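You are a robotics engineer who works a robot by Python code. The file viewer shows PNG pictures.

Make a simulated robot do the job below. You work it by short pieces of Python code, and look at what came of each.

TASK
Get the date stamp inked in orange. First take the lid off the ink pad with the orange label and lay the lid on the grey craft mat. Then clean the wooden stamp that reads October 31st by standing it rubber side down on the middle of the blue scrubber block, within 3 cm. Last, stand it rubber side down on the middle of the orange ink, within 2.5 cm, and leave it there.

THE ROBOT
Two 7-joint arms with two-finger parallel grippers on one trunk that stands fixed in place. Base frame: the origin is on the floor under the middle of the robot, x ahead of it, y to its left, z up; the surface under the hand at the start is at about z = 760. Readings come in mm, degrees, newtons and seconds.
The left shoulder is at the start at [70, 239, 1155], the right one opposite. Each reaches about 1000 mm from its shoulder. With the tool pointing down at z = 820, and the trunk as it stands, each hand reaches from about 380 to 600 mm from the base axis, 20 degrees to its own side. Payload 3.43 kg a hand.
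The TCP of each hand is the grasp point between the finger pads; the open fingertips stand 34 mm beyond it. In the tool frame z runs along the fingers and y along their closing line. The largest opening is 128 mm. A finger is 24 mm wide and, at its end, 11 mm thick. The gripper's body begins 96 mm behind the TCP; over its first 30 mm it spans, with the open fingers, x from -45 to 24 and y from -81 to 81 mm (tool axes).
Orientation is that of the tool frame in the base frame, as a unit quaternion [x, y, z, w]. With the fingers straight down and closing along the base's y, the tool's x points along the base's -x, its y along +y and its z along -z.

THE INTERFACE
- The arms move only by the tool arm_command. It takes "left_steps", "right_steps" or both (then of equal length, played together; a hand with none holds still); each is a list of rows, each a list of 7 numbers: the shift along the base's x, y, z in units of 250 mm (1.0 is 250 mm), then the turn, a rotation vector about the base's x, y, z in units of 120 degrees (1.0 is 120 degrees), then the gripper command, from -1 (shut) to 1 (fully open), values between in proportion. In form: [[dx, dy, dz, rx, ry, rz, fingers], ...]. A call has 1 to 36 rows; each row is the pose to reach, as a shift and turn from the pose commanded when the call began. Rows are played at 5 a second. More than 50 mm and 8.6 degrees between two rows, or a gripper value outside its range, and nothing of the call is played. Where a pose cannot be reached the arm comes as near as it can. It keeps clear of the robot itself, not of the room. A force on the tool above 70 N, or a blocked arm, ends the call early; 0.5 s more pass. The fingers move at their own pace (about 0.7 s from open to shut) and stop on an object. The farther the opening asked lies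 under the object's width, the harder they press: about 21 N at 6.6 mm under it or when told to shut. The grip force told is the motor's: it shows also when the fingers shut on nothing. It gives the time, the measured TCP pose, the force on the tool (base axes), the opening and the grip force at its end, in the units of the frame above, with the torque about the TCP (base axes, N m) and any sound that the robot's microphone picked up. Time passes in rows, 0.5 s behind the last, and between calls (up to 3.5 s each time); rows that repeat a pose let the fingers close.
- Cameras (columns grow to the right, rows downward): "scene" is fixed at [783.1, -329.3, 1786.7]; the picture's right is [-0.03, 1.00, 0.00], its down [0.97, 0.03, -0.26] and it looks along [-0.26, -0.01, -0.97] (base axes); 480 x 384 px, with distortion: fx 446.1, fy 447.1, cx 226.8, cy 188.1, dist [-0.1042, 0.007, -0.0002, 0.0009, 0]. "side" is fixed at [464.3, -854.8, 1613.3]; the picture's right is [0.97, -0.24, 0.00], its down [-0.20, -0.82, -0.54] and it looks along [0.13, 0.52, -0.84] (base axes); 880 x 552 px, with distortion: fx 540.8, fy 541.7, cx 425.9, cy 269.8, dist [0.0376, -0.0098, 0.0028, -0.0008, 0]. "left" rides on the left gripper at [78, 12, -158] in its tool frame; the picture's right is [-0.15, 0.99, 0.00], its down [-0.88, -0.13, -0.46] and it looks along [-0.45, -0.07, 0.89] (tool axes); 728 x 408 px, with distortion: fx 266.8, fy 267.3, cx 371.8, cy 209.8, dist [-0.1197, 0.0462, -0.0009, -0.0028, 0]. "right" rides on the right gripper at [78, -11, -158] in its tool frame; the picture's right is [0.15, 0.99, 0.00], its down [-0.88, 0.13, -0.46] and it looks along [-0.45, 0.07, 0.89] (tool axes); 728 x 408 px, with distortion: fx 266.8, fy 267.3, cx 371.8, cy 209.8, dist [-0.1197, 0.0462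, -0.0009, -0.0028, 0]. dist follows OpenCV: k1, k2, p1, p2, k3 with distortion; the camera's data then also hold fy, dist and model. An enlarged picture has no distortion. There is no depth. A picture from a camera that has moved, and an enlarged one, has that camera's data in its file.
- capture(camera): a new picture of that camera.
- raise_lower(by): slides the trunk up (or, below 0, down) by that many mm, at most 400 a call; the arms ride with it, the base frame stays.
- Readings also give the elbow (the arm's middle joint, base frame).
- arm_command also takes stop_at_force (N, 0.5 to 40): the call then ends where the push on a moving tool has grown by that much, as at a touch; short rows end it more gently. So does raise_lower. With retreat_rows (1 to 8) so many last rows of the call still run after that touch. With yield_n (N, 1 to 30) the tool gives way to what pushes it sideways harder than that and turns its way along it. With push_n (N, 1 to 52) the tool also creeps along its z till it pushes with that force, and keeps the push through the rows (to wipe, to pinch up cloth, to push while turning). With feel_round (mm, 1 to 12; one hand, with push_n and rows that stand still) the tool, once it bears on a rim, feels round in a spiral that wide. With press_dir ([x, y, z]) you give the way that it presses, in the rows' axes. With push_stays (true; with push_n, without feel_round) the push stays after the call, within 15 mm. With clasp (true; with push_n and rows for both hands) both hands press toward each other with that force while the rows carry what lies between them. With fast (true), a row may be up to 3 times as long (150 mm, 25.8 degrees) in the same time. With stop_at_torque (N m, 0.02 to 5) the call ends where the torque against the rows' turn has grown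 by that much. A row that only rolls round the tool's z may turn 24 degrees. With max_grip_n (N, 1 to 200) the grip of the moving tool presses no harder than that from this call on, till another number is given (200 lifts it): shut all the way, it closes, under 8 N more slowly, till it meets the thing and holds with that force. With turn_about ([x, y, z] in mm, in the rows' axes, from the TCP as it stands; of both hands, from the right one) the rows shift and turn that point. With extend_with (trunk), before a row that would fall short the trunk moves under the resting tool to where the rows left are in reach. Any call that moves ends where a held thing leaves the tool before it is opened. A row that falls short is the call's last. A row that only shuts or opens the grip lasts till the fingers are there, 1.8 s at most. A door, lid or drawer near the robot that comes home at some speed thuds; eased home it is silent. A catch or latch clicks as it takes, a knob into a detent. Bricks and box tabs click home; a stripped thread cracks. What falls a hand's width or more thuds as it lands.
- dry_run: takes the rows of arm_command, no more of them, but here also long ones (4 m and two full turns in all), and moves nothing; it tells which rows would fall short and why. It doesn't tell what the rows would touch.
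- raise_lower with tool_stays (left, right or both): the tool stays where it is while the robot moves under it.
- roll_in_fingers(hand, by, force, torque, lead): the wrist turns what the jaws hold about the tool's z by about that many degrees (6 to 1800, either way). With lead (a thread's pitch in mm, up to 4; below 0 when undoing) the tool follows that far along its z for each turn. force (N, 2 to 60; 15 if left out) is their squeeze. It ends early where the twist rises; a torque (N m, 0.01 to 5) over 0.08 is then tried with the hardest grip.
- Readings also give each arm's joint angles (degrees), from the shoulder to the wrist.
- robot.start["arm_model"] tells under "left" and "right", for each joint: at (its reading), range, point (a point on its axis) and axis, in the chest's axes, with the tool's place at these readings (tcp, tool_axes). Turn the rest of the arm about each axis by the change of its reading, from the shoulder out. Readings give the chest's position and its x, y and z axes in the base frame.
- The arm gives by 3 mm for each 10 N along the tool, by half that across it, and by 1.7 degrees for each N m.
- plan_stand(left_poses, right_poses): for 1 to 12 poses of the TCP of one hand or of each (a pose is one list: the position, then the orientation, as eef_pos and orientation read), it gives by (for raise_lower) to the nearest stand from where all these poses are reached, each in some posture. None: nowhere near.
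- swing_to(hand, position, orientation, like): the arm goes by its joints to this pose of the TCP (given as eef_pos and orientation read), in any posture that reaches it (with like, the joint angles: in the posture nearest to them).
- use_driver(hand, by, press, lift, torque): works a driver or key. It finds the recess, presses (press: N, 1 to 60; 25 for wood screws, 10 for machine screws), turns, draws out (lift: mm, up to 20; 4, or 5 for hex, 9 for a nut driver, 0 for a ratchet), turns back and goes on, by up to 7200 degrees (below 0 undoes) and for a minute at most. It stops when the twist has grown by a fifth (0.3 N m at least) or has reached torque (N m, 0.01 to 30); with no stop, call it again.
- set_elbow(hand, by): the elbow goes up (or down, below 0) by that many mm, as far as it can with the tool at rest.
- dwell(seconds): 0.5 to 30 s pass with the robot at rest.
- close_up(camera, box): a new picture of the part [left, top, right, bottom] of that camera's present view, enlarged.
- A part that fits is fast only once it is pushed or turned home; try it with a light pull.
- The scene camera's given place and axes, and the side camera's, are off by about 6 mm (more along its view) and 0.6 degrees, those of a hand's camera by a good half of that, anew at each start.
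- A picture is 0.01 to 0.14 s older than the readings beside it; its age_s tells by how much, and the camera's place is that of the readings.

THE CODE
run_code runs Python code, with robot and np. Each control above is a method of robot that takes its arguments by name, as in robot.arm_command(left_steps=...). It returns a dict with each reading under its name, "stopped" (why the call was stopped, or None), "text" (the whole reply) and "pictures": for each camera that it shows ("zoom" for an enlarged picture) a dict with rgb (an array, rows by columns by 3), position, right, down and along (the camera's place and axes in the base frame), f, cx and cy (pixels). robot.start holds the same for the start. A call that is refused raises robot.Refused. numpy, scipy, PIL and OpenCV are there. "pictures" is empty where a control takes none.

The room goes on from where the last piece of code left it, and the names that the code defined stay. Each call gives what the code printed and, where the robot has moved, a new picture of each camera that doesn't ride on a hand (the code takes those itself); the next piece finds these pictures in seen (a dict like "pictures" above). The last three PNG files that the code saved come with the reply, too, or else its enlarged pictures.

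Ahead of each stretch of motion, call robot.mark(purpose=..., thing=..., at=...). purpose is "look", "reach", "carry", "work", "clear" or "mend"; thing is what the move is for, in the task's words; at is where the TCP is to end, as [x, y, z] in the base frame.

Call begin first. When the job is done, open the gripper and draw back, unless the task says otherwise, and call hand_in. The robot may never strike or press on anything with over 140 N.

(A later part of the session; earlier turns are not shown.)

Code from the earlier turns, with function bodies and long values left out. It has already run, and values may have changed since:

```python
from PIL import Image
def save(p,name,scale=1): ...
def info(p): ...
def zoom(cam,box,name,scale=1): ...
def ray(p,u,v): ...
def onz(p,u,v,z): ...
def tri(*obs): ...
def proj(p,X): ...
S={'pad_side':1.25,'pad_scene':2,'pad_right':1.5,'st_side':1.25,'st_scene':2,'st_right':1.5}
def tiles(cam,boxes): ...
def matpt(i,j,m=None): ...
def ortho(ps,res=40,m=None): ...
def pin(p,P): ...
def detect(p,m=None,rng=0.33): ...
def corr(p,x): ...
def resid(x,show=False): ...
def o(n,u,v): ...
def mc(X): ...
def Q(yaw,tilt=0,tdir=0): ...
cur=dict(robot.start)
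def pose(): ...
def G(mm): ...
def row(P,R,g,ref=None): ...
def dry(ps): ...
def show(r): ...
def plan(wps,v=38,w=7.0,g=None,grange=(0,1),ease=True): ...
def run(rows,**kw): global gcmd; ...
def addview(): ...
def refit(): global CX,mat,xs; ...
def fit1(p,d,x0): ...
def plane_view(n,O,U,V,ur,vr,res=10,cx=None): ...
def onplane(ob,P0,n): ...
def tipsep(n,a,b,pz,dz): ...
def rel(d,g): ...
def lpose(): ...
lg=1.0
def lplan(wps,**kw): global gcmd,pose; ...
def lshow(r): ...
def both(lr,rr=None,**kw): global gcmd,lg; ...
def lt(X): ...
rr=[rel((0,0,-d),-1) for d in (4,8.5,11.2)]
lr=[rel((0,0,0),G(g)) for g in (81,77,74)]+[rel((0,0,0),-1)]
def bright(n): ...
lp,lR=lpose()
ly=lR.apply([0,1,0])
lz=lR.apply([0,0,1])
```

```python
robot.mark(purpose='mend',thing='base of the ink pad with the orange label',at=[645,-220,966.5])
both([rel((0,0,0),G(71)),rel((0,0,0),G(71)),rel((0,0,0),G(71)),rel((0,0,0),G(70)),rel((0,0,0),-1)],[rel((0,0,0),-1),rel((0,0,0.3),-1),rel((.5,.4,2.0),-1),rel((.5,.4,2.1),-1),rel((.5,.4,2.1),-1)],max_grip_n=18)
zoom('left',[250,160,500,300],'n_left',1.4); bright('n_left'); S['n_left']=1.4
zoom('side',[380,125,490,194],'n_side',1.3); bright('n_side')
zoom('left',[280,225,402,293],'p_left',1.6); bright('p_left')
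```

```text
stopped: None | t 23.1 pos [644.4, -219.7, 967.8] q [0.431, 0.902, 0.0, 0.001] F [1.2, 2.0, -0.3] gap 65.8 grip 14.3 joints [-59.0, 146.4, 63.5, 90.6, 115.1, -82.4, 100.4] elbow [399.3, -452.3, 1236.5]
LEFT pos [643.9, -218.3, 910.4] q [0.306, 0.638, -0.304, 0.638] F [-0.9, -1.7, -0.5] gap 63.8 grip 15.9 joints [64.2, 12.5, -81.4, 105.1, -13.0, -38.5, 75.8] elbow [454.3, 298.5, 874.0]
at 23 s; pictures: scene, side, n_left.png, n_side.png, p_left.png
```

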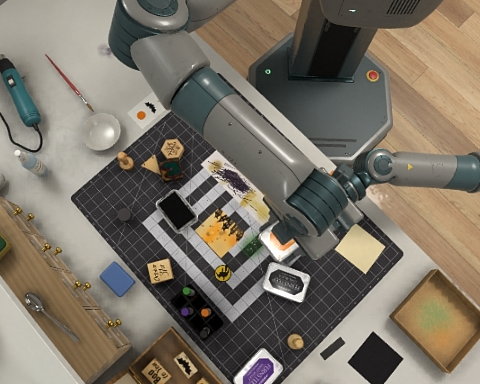

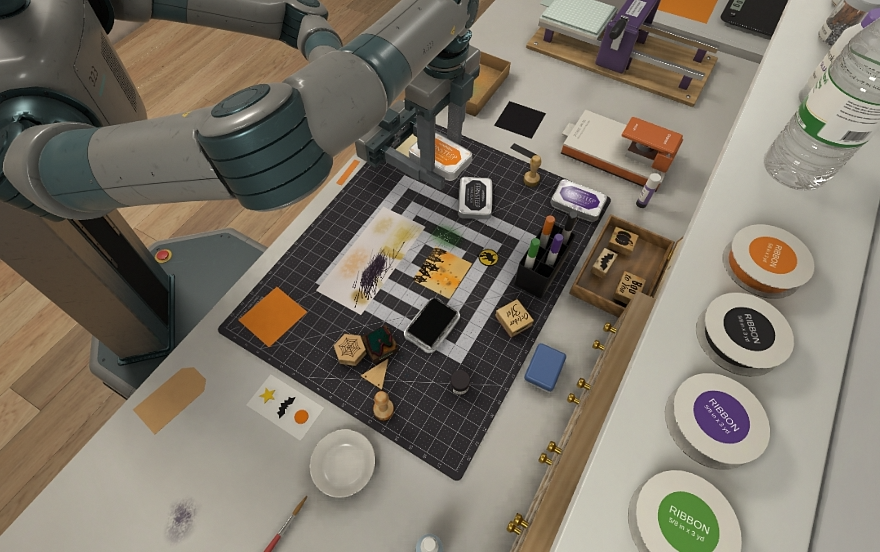

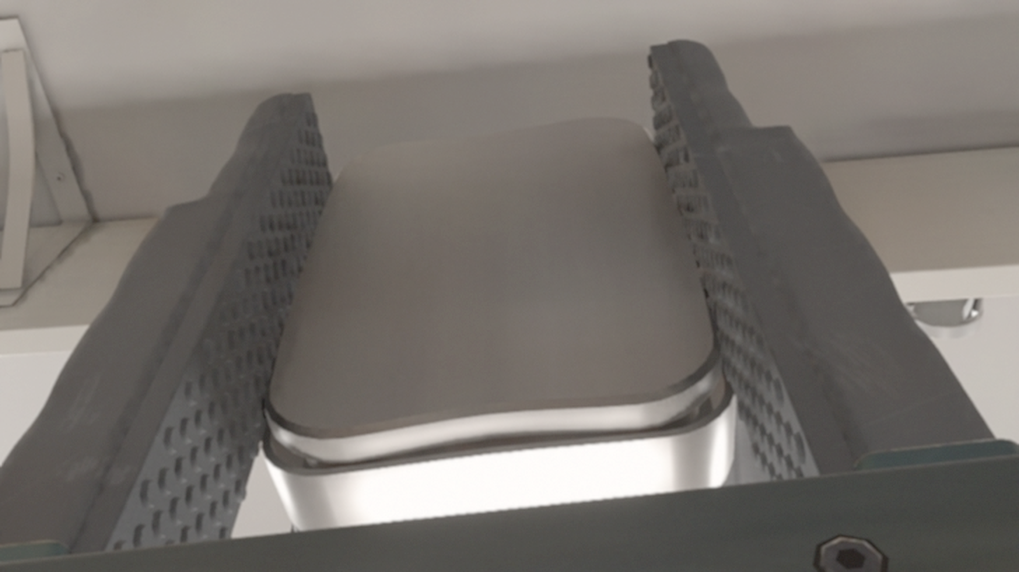

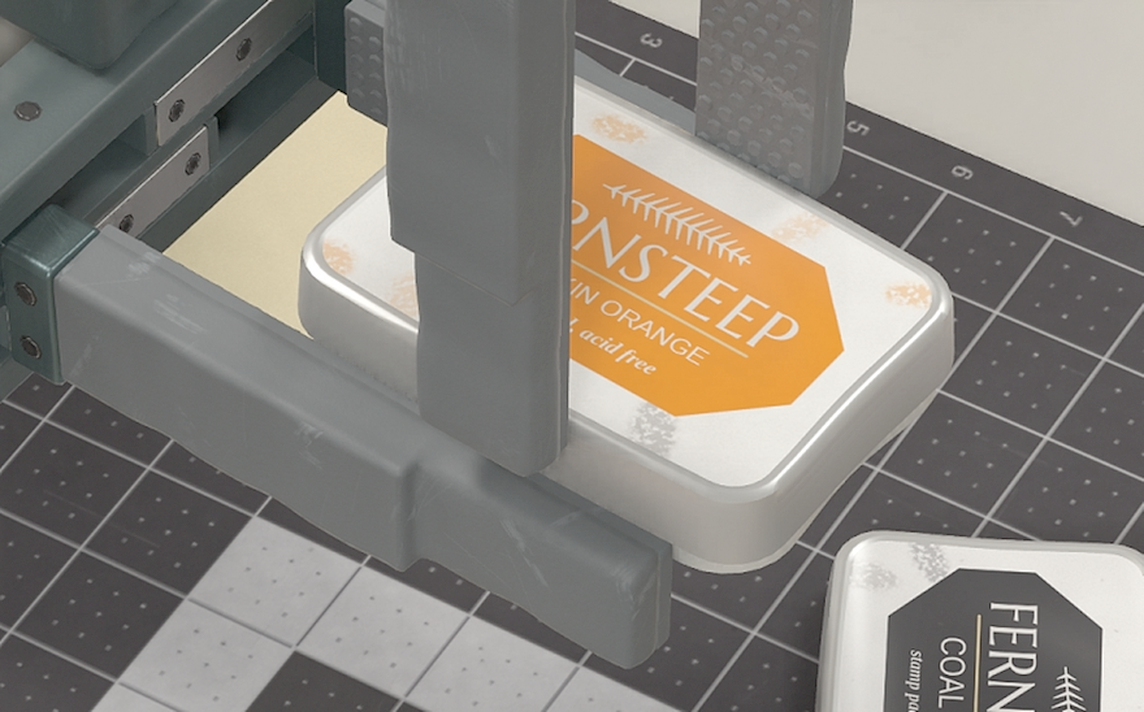

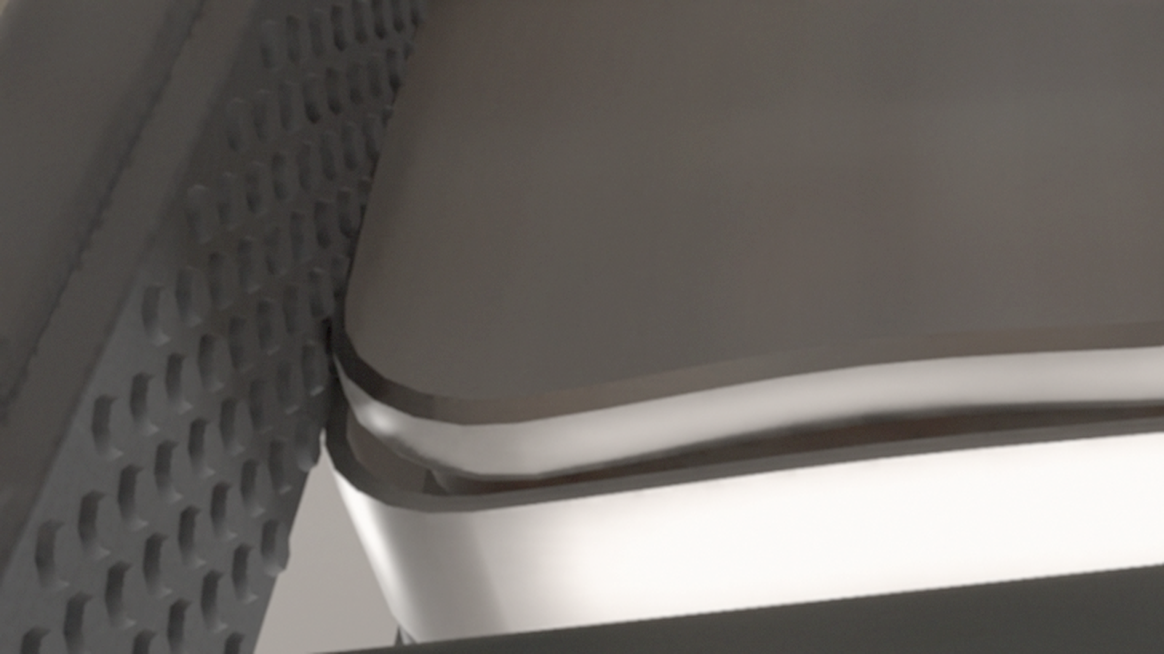

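```python
robot.mark(purpose='work',thing='lid of the ink pad with the orange label',at=[645,-220,990])
r=run([rel((0,0,d),-1) for d in (1.5,3.5,6,9,13,18,23)],stop_at_force=13); lshow(r); print(r['text'][-500:])
zoom('left',[250,160,500,300],'n_left',1.4); bright('n_left')
zoom('side',[370,110,500,192],'n_side',1.3)
zoom('right',[250,110,500,270],'m_right',1.2)
```

```text
stopped: None | t 25.1 pos [644.6, -219.4, 989.5] q [0.431, 0.902, -0.001, 0.001] F [-0.3, 0.2, 0.0] gap 65.8 grip 13.6 joints [-58.5, 146.4, 66.4, 89.0, 115.5, -86.0, 100.2] elbow [392.9, -452.2, 1238.1]
heard pop
LEFT pos [644.0, -218.2, 910.2] q [0.305, 0.638, -0.305, 0.637] F [0.0, 0.3, -1.0] gap 63.8 grip 16.2 joints [64.3, 12.4, -81.3, 105.1, -12.8, -38.6, 75.9] elbow [457.1, 297.9, 874.1]
ght_orientation: [0.431, 0.902, -0.001, 0.001]
right_ft_force: [-0.3, 0.2, 0.0]
right_torque: [0.01, 0.03, -0.03]
right_finger_gap: 65.8
right_grasp_force: 13.6
right_joint angles: [-58.5, 146.4, 66.4, 89.0, 115.5, -86.0, 100.2]
right_elbow: [392.9, -452.2, 1238.1]
right joints allow a turn about the tool's z of: [70.0, -270.0]
trunk travel left (down, up): [-535.0, 405.0]
chest position: [4.8, -1.4, 1053.4]
chest axes: [[1.0, 0.0, -0.0045], [0.0, 1.0, 0.0011], [0.0045, -0.0011, 1.0]]
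heard: pop
at 25 s; pictures: scene, side, n_left.png, n_side.png, m_right.png
```

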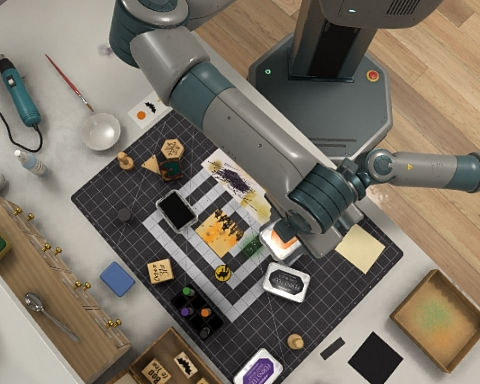

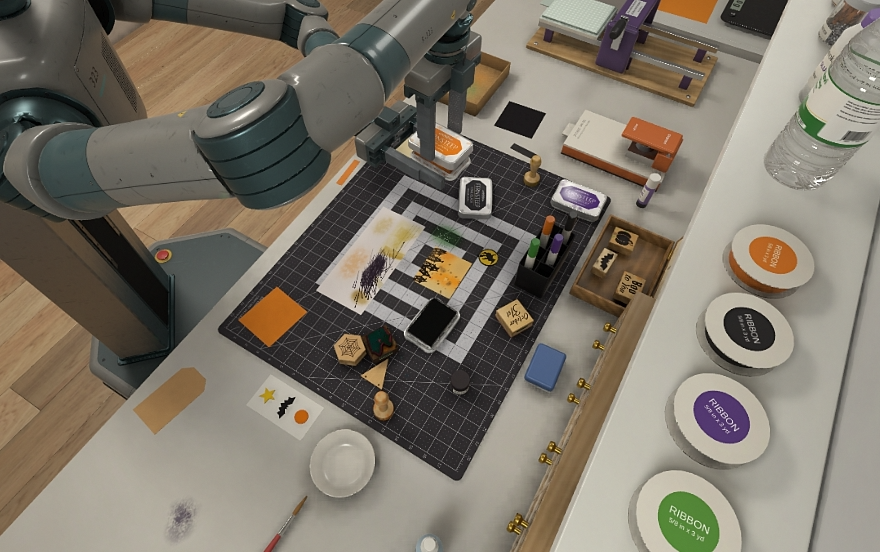

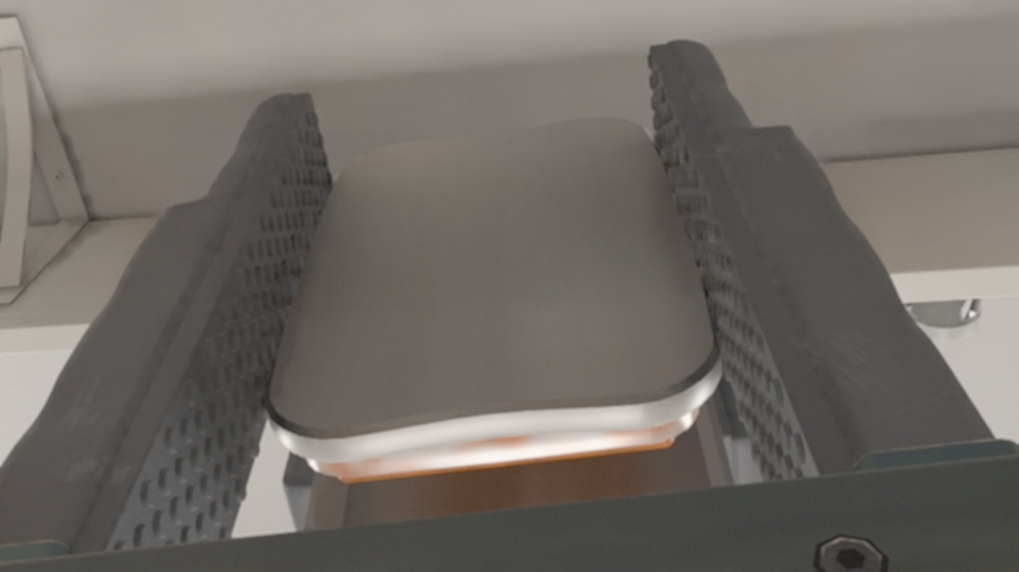

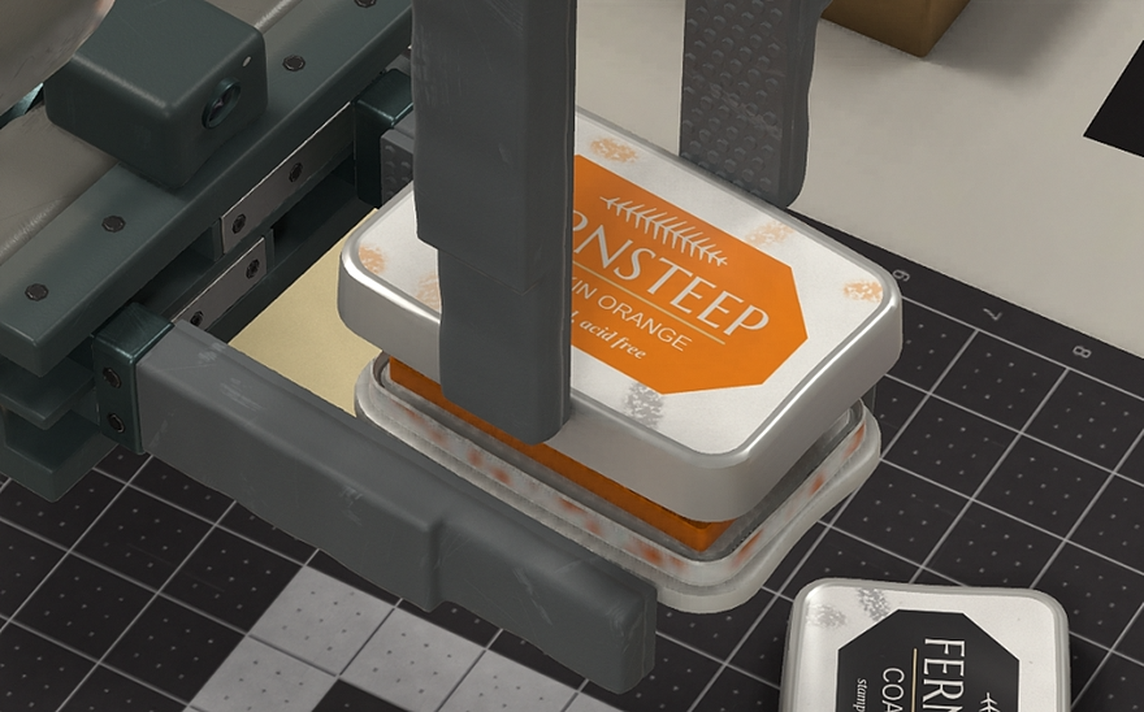

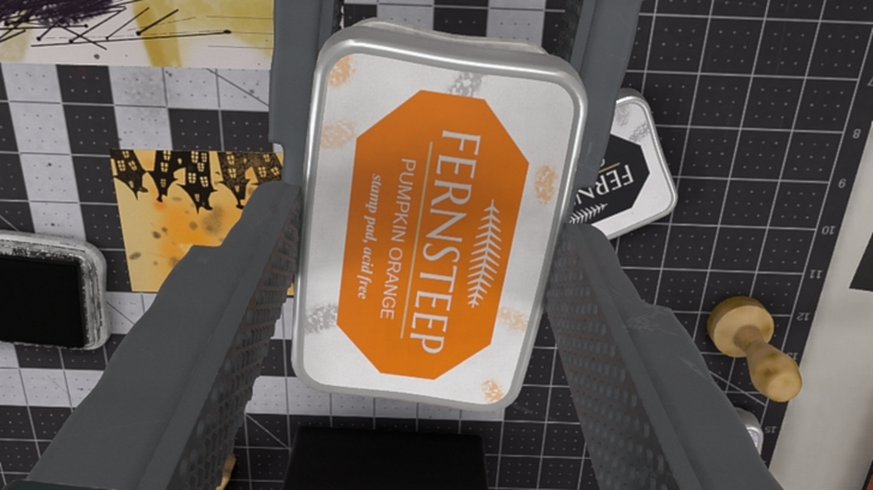

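```python
LP=matpt(78/25.36,416/25.36)[:2]; print(LP)
rows=plan([([570,-280,985],Q(-30)),([475,-285,925],Q(15)),([LP[0]+4,LP[1]-5,848],Q(42)),([*LP,813],Q(45))],v=34,w=7.5)
t=robot.dry_run(right_steps=rows+[row([*LP,803],Q(45),-1)])['text']; print(len(rows),t)
if t.startswith('every'):
    robot.mark(purpose='carry',thing='lid, onto the grey craft mat',at=[float(LP[0]),float(LP[1]),806.5])
    r=run(rows)
    if not r['stopped']:
        r=run([rel((0,0,-d),-1) for d in (2.5,4.5,6,7.5,9,10.5)],stop_at_force=2.5)
    save(robot.capture(camera='right')['pictures']['right'],'h1.png',1.4)
    zoom('side',[370,115,500,197],'b_side',1.3); S['b_side']=1.3
    zoom('scene',[245,205,325,269],'b_scene',2); S['b_scene']=2
```

```text
[ 416.3 -238.4]
16 every row is in reach
stopped: None | t 29.5 pos [418.4, -238.8, 812.7] q [-0.382, 0.924, 0.001, 0.001] F [0.3, -0.7, 0.2] gap 65.8 grip 13.8 joints [-57.9, 133.7, 48.3, 138.4, 92.1, -62.7, 38.7] elbow [345.5, -529.8, 1204.4]
stopped: stopped in row 5 (right hand): the force on the tool changed by as much as was asked; the commanded pose now lies on the row's line, as far along as the tool got | t 31.1 pos [416.8, -239.9, 806.4] q [-0.382, 0.924, 0.0, 0.002] F [0.6, -0.5, 0.1] gap 65.8 grip 13.7 joints [-58.5, 133.9, 47.8, 138.6, 90.9, -62.2, 39.5] elbow [350.4, -533.0, 1197.2]
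at 31 s; pictures: scene, side, h1.png, b_side.png, b_scene.png
```

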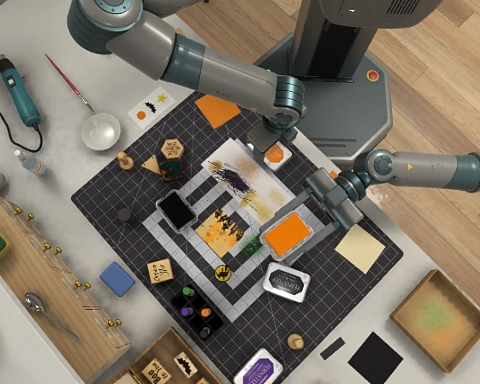

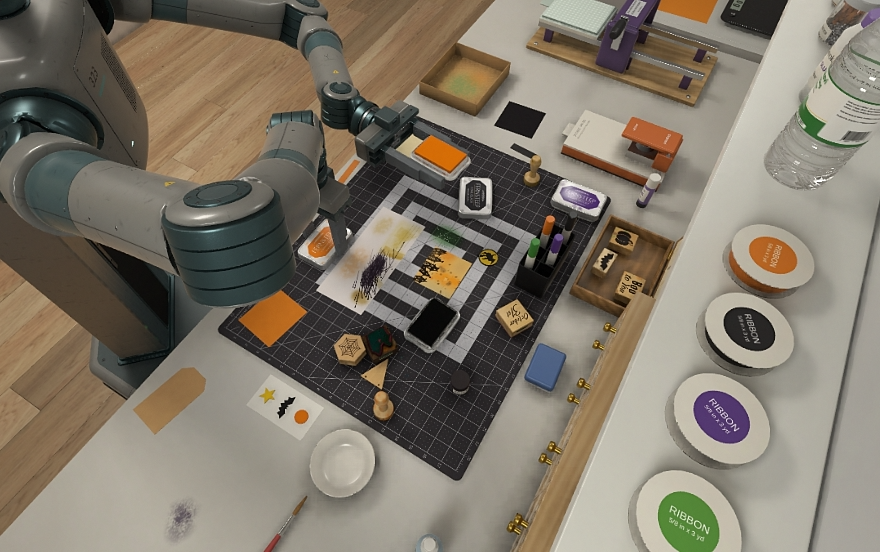

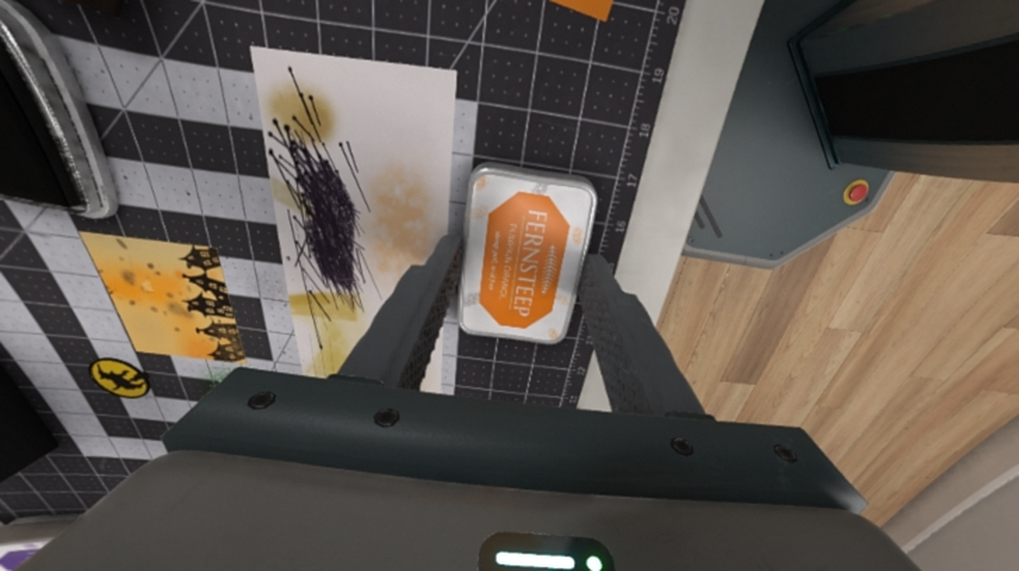

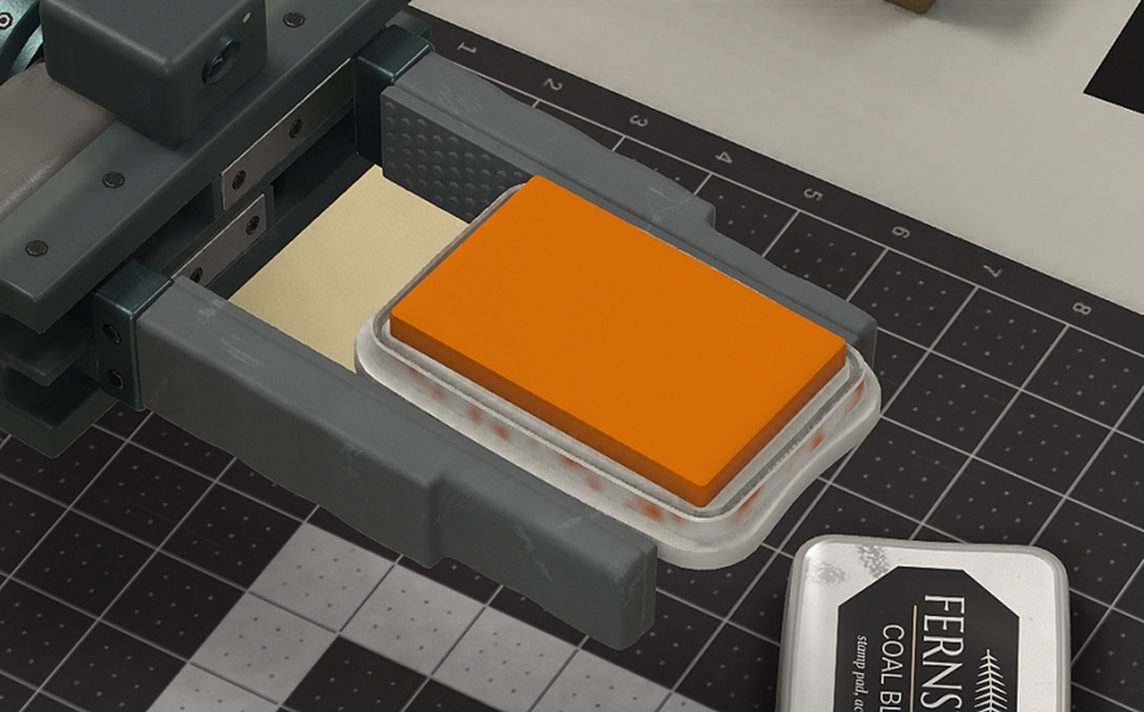

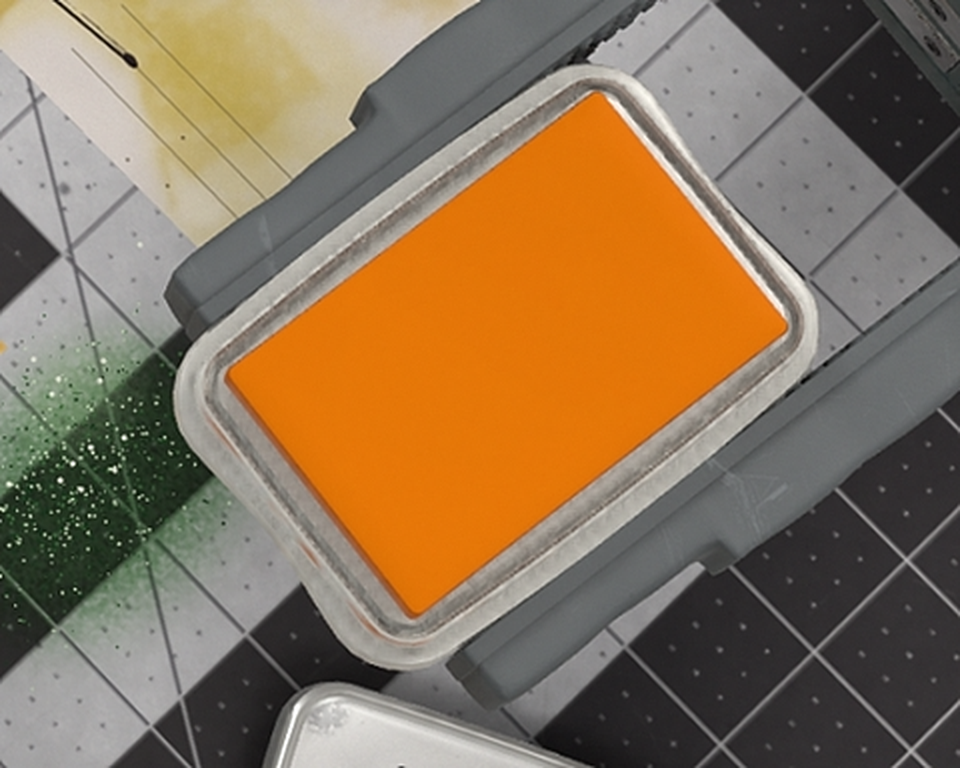

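```python
F2=np.array([tri(o('b_side',*a),o('b_scene',*b))[0] for a,b in zip([(536,174),(848,340),(705,488),(388,314)],[(790,326),(416,616),(227,371),(598,89)])]); print(F2,F2.mean(0))
d=F2[1]+F2[2]-F2[0]-F2[3]; ya=np.degrees(np.arctan2(d[1],d[0])); print(ya); bc=F2.mean(0); YB=ya+90
robot.mark(purpose='clear',thing='lid on the grey craft mat',at=[float(LP[0]),float(LP[1]),840])
gcmd=G(80)
rows=[rel((0,0,0),G(80))]+plan([([LP[0]+1,LP[1]-3,845],Q(45)),([480,-280,950],Q(43)),([575,-268,1005],Q(YB)),([bc[0]-8,bc[1]-6,1003],Q(YB)),([bc[0],bc[1],982],Q(YB))],g=G(110),grange=(.1,.6),v=36)
t=robot.dry_run(right_steps=rows)['text']; print(len(rows),t)
if t.startswith('every'):
    run(rows[:1])
    robot.mark(purpose='reach',thing='open orange ink pad',at=[float(bc[0]),float(bc[1]),954.5])
    r=run(rows[1:]); lshow(r)
    zoom('right',[200,90,540,280],'h1_right',1.5)
    zoom('left',[250,160,500,300],'n_left',1.4); bright('n_left')
    zoom('side',[370,110,500,192],'n_side',1.3)
```

```text
[[ 639.3 -173.9  934.6]
 [ 687.5 -233.9  935.5]
 [ 649.8 -264.3  935.3]
 [ 601.4 -204.4  934.5]] [ 644.5 -219.1  935. ]
-51.16540476438559
14 every row is in reach
stopped: None | t 31.6 pos [416.6, -239.7, 806.4] q [-0.382, 0.924, 0.001, 0.001] F [0.2, 0.5, 1.1] gap 79.7 grip 0.0 joints [-58.5, 133.9, 47.8, 138.6, 91.0, -62.2, 39.4] elbow [350.4, -533.0, 1197.2]
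stopped: None | t 34.7 pos [643.9, -217.6, 981.0] q [-0.332, 0.943, -0.001, -0.001] F [0.9, -0.5, 1.0] gap 111.1 grip 0.0 joints [-59.0, 146.4, 66.0, 89.5, 115.3, -85.1, 10.5] elbow [397.9, -454.1, 1237.3]
LEFT pos [643.8, -218.3, 910.5] q [0.305, 0.638, -0.305, 0.638] F [1.1, 0.6, -0.2] gap 63.8 grip 16.5 joints [64.2, 12.4, -81.3, 105.2, -12.8, -38.6, 75.8] elbow [457.1, 297.9, 874.1]
at 35 s; pictures: scene, side, h1_right.png, n_left.png, n_side.png
```

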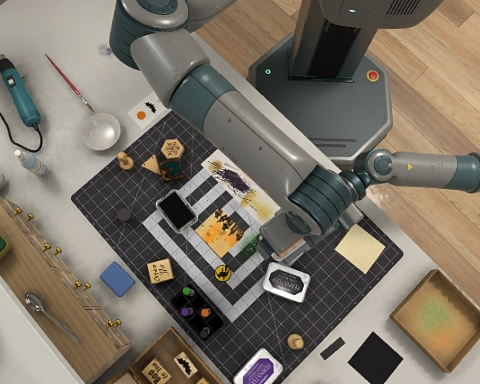

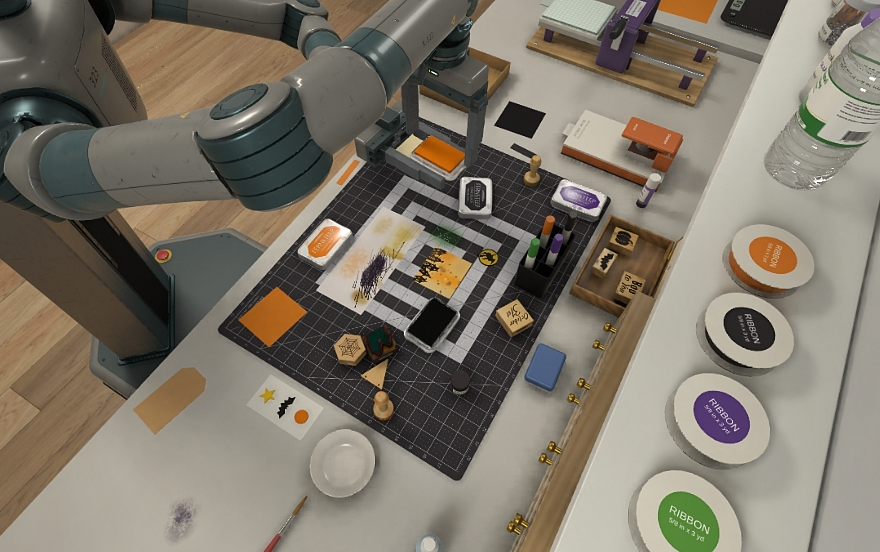

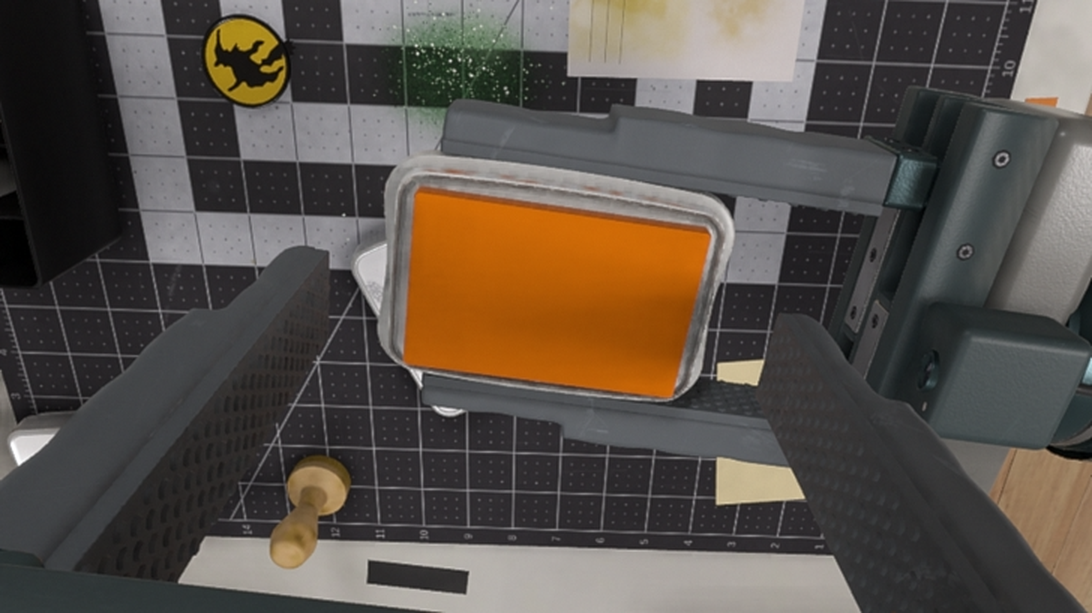

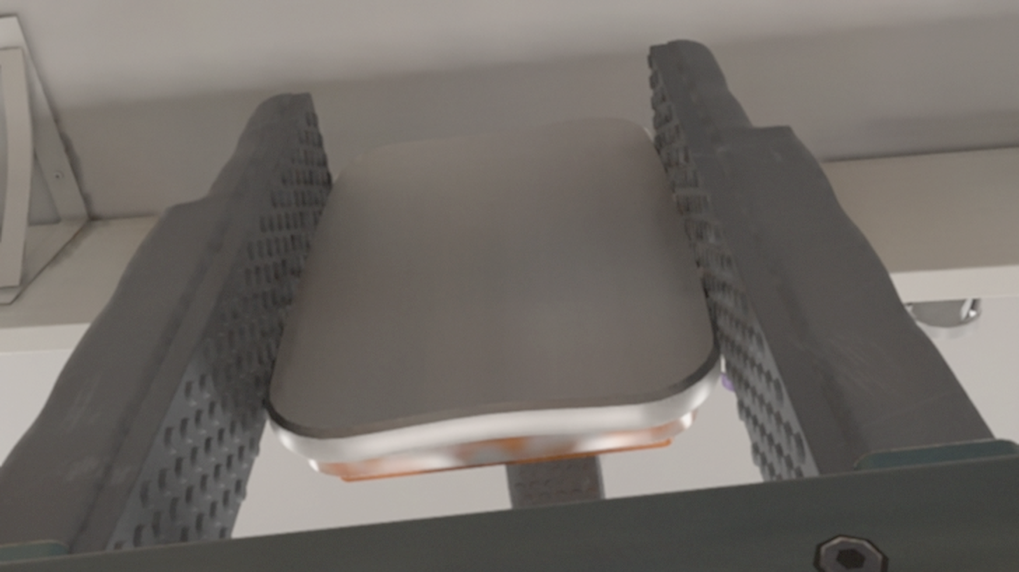

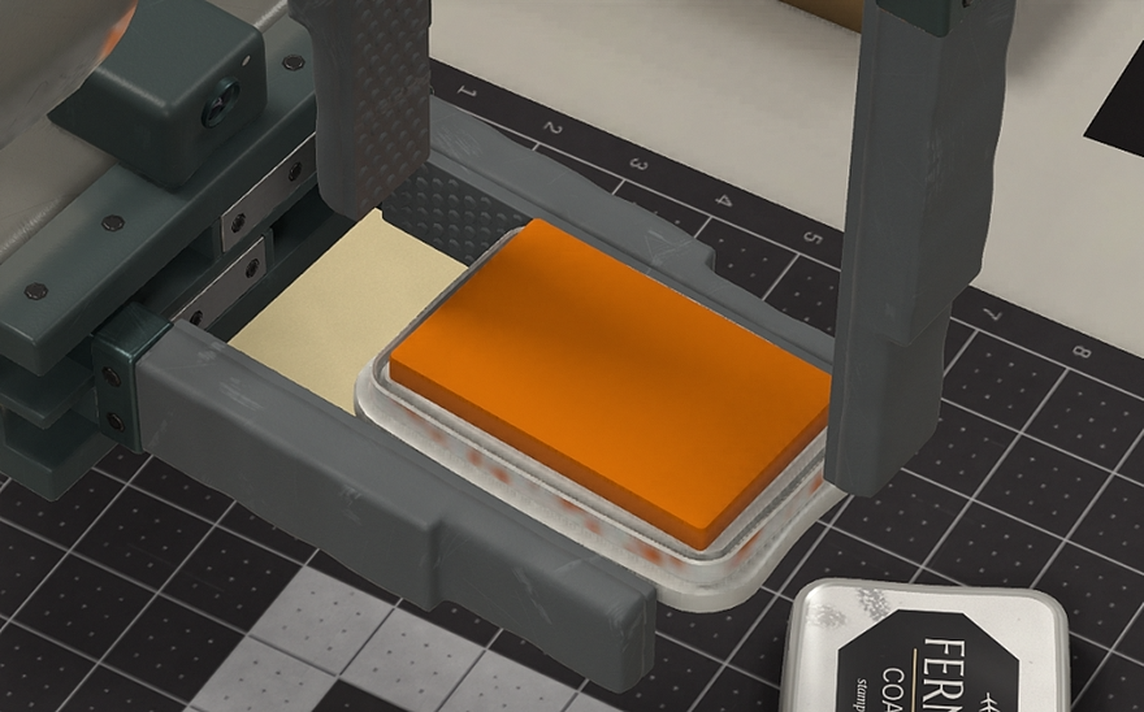

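```python
p0,r0=pose()
for z in (933,935,937):
    H=np.array([onz(*o('h1_right',*a),z) for a in [(416,191),(711,234),(672,398),(404,364)]]); print(z,H.mean(0),[round(np.linalg.norm(H[k]-H[k-1]),1) for k in range(4)])
H=np.array([onz(*o('h1_right',*a),935) for a in [(416,191),(711,234),(672,398),(404,364)]]).mean(0)
tg=[(H[0]+bc[0])/2,(H[1]+bc[1])/2,953.6]; print(tg)
rows=plan([(tg,Q(YB))],v=14,g=G(104)); rows+=[rows[-1][:6]+[-1.0]]
r=run(rows,max_grip_n=13); lshow(r)
zoom('right',[200,90,540,280],'h1_right',1.2)
zoom('left',[250,160,500,300],'n_left',1.4); bright('n_left')
zoom('side',[370,110,500,192],'n_side',1.3)
```

```text
933 [ 645.9 -216.8  933. ] [np.float64(49.5), np.float64(77.4), np.float64(49.1), np.float64(77.5)]
935 [ 645.4 -217.3  935. ] [np.float64(49.0), np.float64(76.6), np.float64(48.7), np.float64(76.8)]
937 [ 644.8 -217.9  937. ] [np.float64(48.6), np.float64(75.9), np.float64(48.2), np.float64(76.0)]
[np.float64(644.9388107585906), np.float64(-218.22519163544865), 953.6]
stopped: None | t 36.6 pos [646.0, -217.8, 953.7] q [-0.332, 0.943, 0.004, -0.002] F [-1.3, 3.0, -1.1] gap 95.8 grip 11.8 joints [-60.8, 145.9, 64.8, 90.7, 114.2, -82.4, 10.8] elbow [398.7, -451.8, 1226.0]
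LEFT pos [644.7, -218.7, 909.7] q [0.306, 0.639, -0.305, 0.637] F [0.9, -3.5, 0.1] gap 63.8 grip 16.8 joints [64.4, 12.4, -81.3, 105.0, -12.6, -38.6, 75.8] elbow [457.4, 302.2, 872.6]
at 37 s; pictures: scene, side, h1_right.png, n_left.png, n_side.png
```

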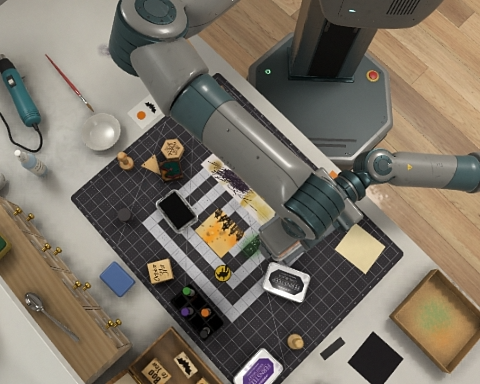

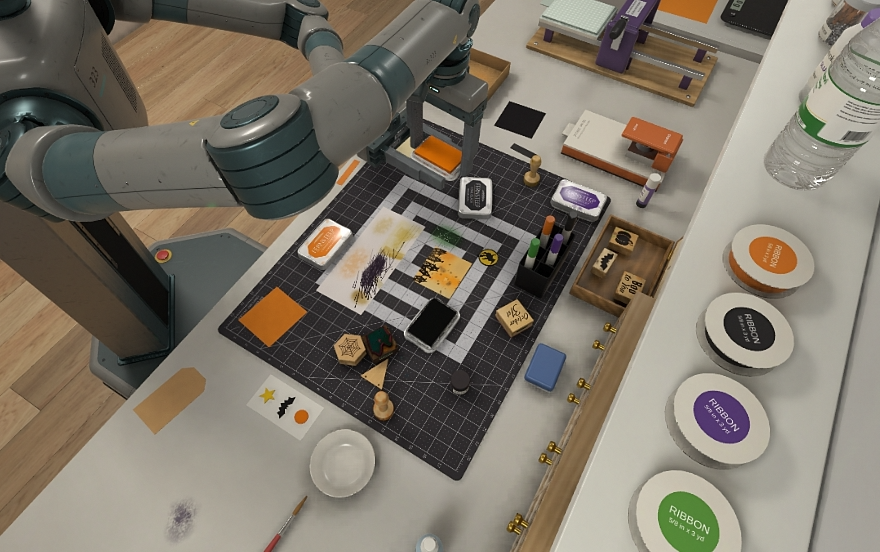

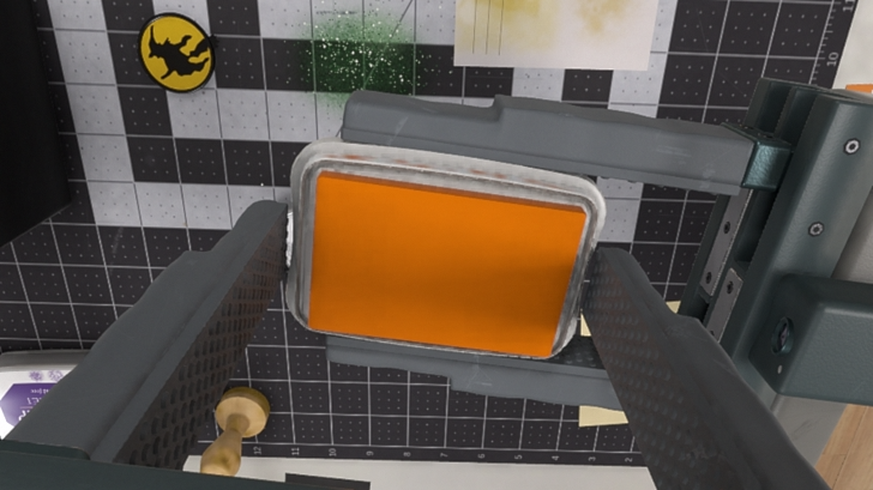

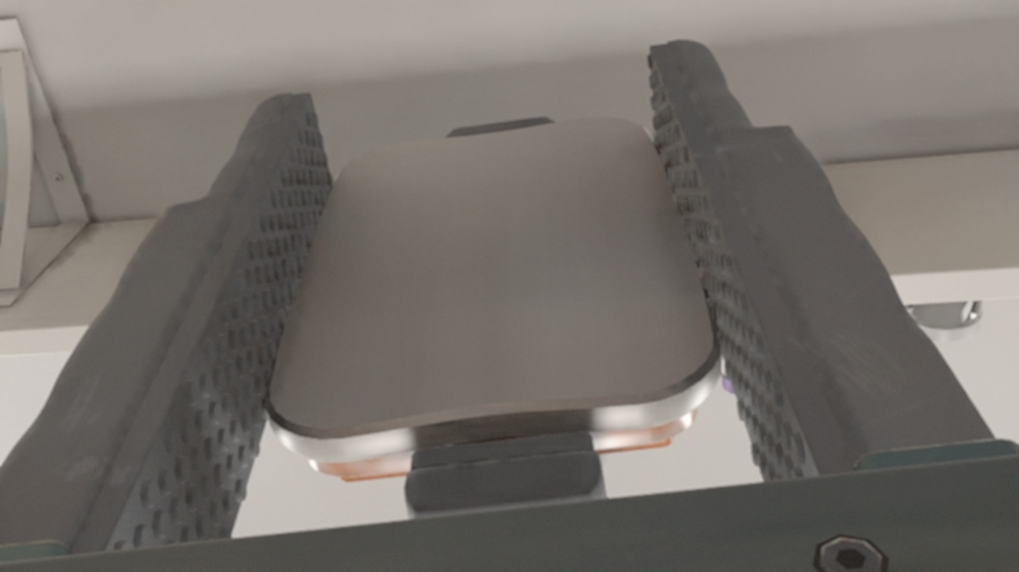

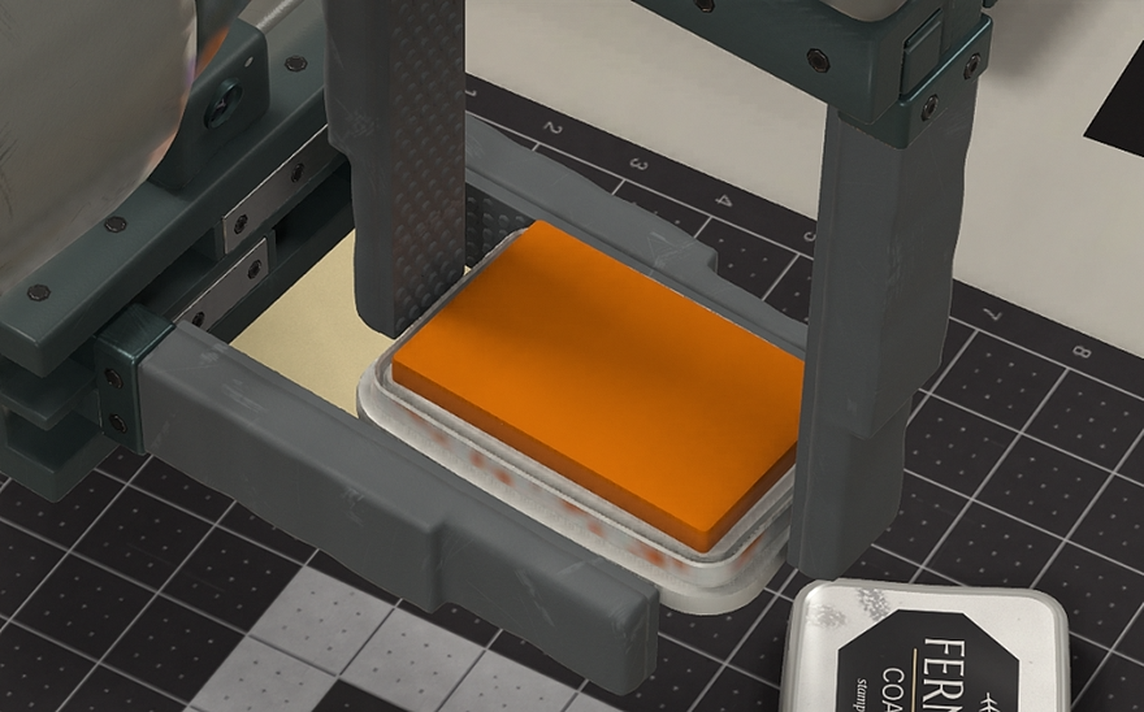

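```python
lp,lR=lpose(); ly=lR.apply([0,1,0]); lz=lR.apply([0,0,1])
for a in [(330,430),(660,389),(400,146),(600,119)]: print('bottom',a,lt(onz(*o('n_left',*a),lp[2]+8)))
for a,z in [((330,438),-49.5),((660,398),-49.5),((335,461),-49.5),((655,422),-49.5),((500,441),-50.7),((500,122),56.5)]: print(a,lt(onplane(o('n_left',*a),lp+z*lz,lz)))
zoom('left',[315,230,437,298],'p_left',1.6); im=np.asarray(Image.open('p_left.png')).astype(float); Image.fromarray(np.clip(255*(im/255)**.45,0,255).astype(np.uint8)).save('p_left.png')
zoom('side',[430,150,500,194],'e_side',1.2); bright('e_side')
```

```text
bottom (330, 430) [ -7.8 -23.2 -49.5]
bottom (660, 389) [ -7.8  19.8 -48.9]
bottom (400, 146) [ -8.1 -21.6  41.8]
bottom (600, 119) [-8.1 20.2 41.9]
(330, 438) [ -9.1 -23.4 -49.5]
(660, 398) [ -8.8  19.7 -49.5]
(335, 461) [-13.  -23.6 -49.5]
(655, 422) [-12.6  18.8 -49.5]
(500, 441) [-11.8  -1.4 -50.7]
(500, 122) [-11.9  -1.1  56.5]
at 37 s; pictures: p_left.png, e_side.png
```

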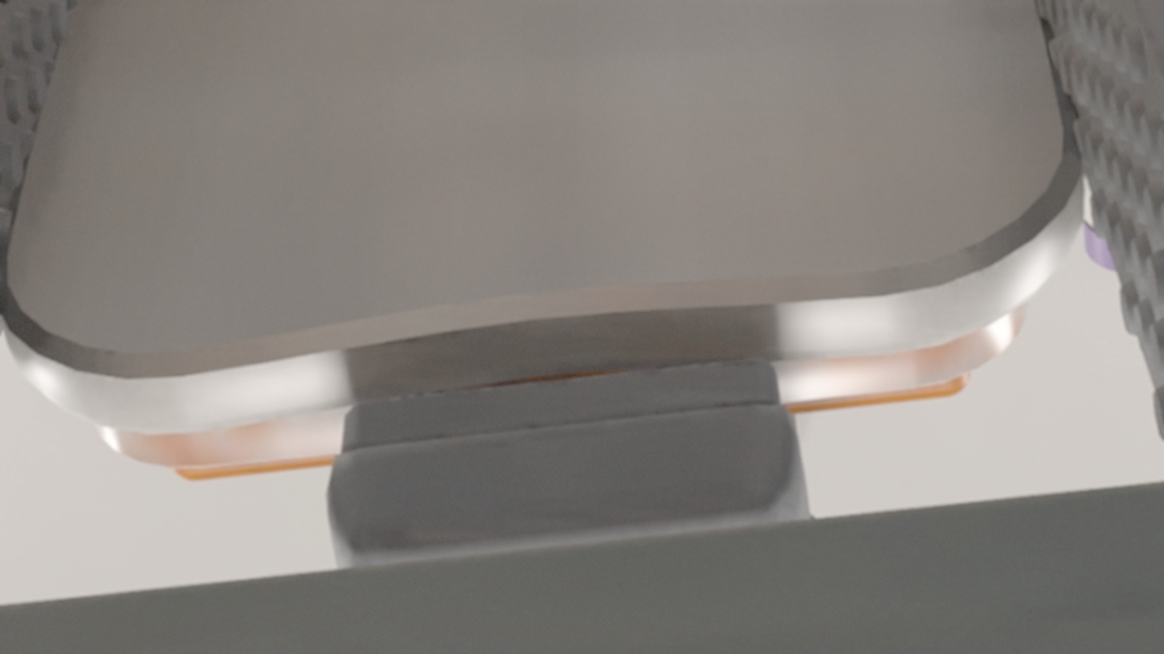

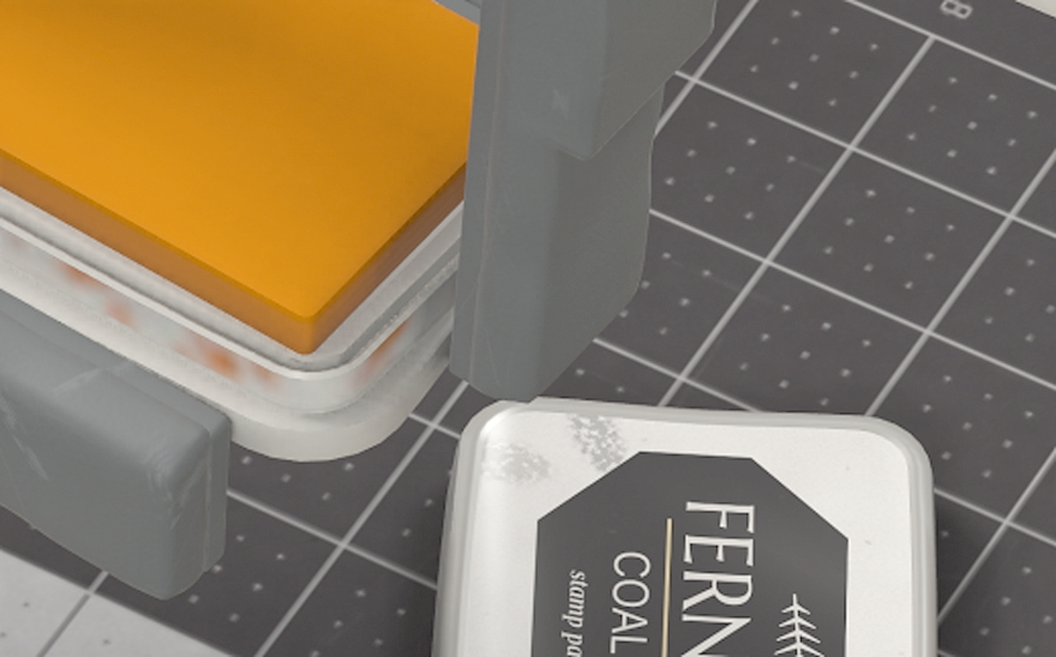

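```python
robot.mark(purpose='clear',thing='open orange ink pad (left hand lets go)',at=[600,-164,950])
both([rel((0,0,0),G(82))])
print(cur['right_finger_gap'])
if cur['right_finger_gap']>94:
    O=np.array([541.2,-641.0]); QB=Q(39.1)
    rr=plan([([644,-223,974],QB),([603,-390,960],QB),([550,-612,875],QB),([*O,835],QB),([*O,808],QB)],v=32)
    lp,lR=lpose()
    lr=[rel((0,0,0),lg)]*4+lplan([([600,-164,950],lR)],v=14)
    n=max(len(lr),len(rr)); t=robot.dry_run(left_steps=lr+[lr[-1]]*(n-len(lr)),right_steps=rr+[rr[-1]]*(n-len(rr)))['text']; print(t, np.array(rr[:3])[:,:3]*250)
    if t.startswith('every'):
        robot.mark(purpose='carry',thing='open orange ink pad, back to its place',at=[541,-641,802])
        r=both(lr,rr)
        if not r['stopped']: r=run([rel((0,0,-d),-1) for d in (2.5,4.5,6,7.5,9,10.5,12)],stop_at_force=2.5)
save(robot.capture(camera='right')['pictures']['right'],'h1.png',1.4)
```

```text
stopped: None | t 37.2 pos [644.8, -218.6, 953.7] q [-0.332, 0.943, 0.004, -0.002] F [-0.4, -0.5, -0.4] gap 95.8 grip 11.5 joints [-60.8, 145.9, 64.7, 90.7, 114.1, -82.4, 10.7] elbow [398.7, -451.8, 1226.0]
LEFT pos [644.3, -217.6, 911.8] q [0.307, 0.639, -0.305, 0.636] F [-0.1, -0.2, -1.0] gap 82.1 grip 0.0 joints [64.6, 12.5, -81.4, 105.2, -12.3, -38.8, 75.7] elbow [457.7, 303.5, 874.4]
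95.8
every row is in reach [[ -0.4  -2.4  16.3]
 [ -2.3 -11.4  20.1]
 [ -7.4 -33.   19. ]]
stopped: None | t 41.6 pos [539.6, -640.1, 807.8] q [-0.336, 0.942, -0.004, 0.001] F [0.2, -0.2, -0.2] gap 95.8 grip 11.9 joints [-51.5, 108.6, 35.9, 84.9, 102.9, -74.0, -33.1] elbow [207.4, -638.6, 1131.7]
LEFT pos [598.5, -166.2, 948.4] q [0.306, 0.64, -0.303, 0.636] F [0.4, 1.2, 0.3] gap 82.1 grip 0.0 joints [66.5, 19.7, -80.7, 119.6, -7.6, -46.2, 73.8] elbow [451.6, 354.5, 895.3]
stopped: stopped in row 6 (right hand): the force on the tool changed by as much as was asked; the commanded pose now lies on the row's line, as far along as the tool got | t 43.4 pos [541.7, -639.6, 800.5] q [-0.336, 0.942, -0.003, 0.0] F [1.5, 0.6, 0.0] gap 95.8 grip 11.7 joints [-50.4, 110.0, 32.1, 84.5, 104.6, -71.4, -33.7] elbow [211.6, -634.8, 1137.5]
at 43 s; pictures: scene, side, h1.png
```

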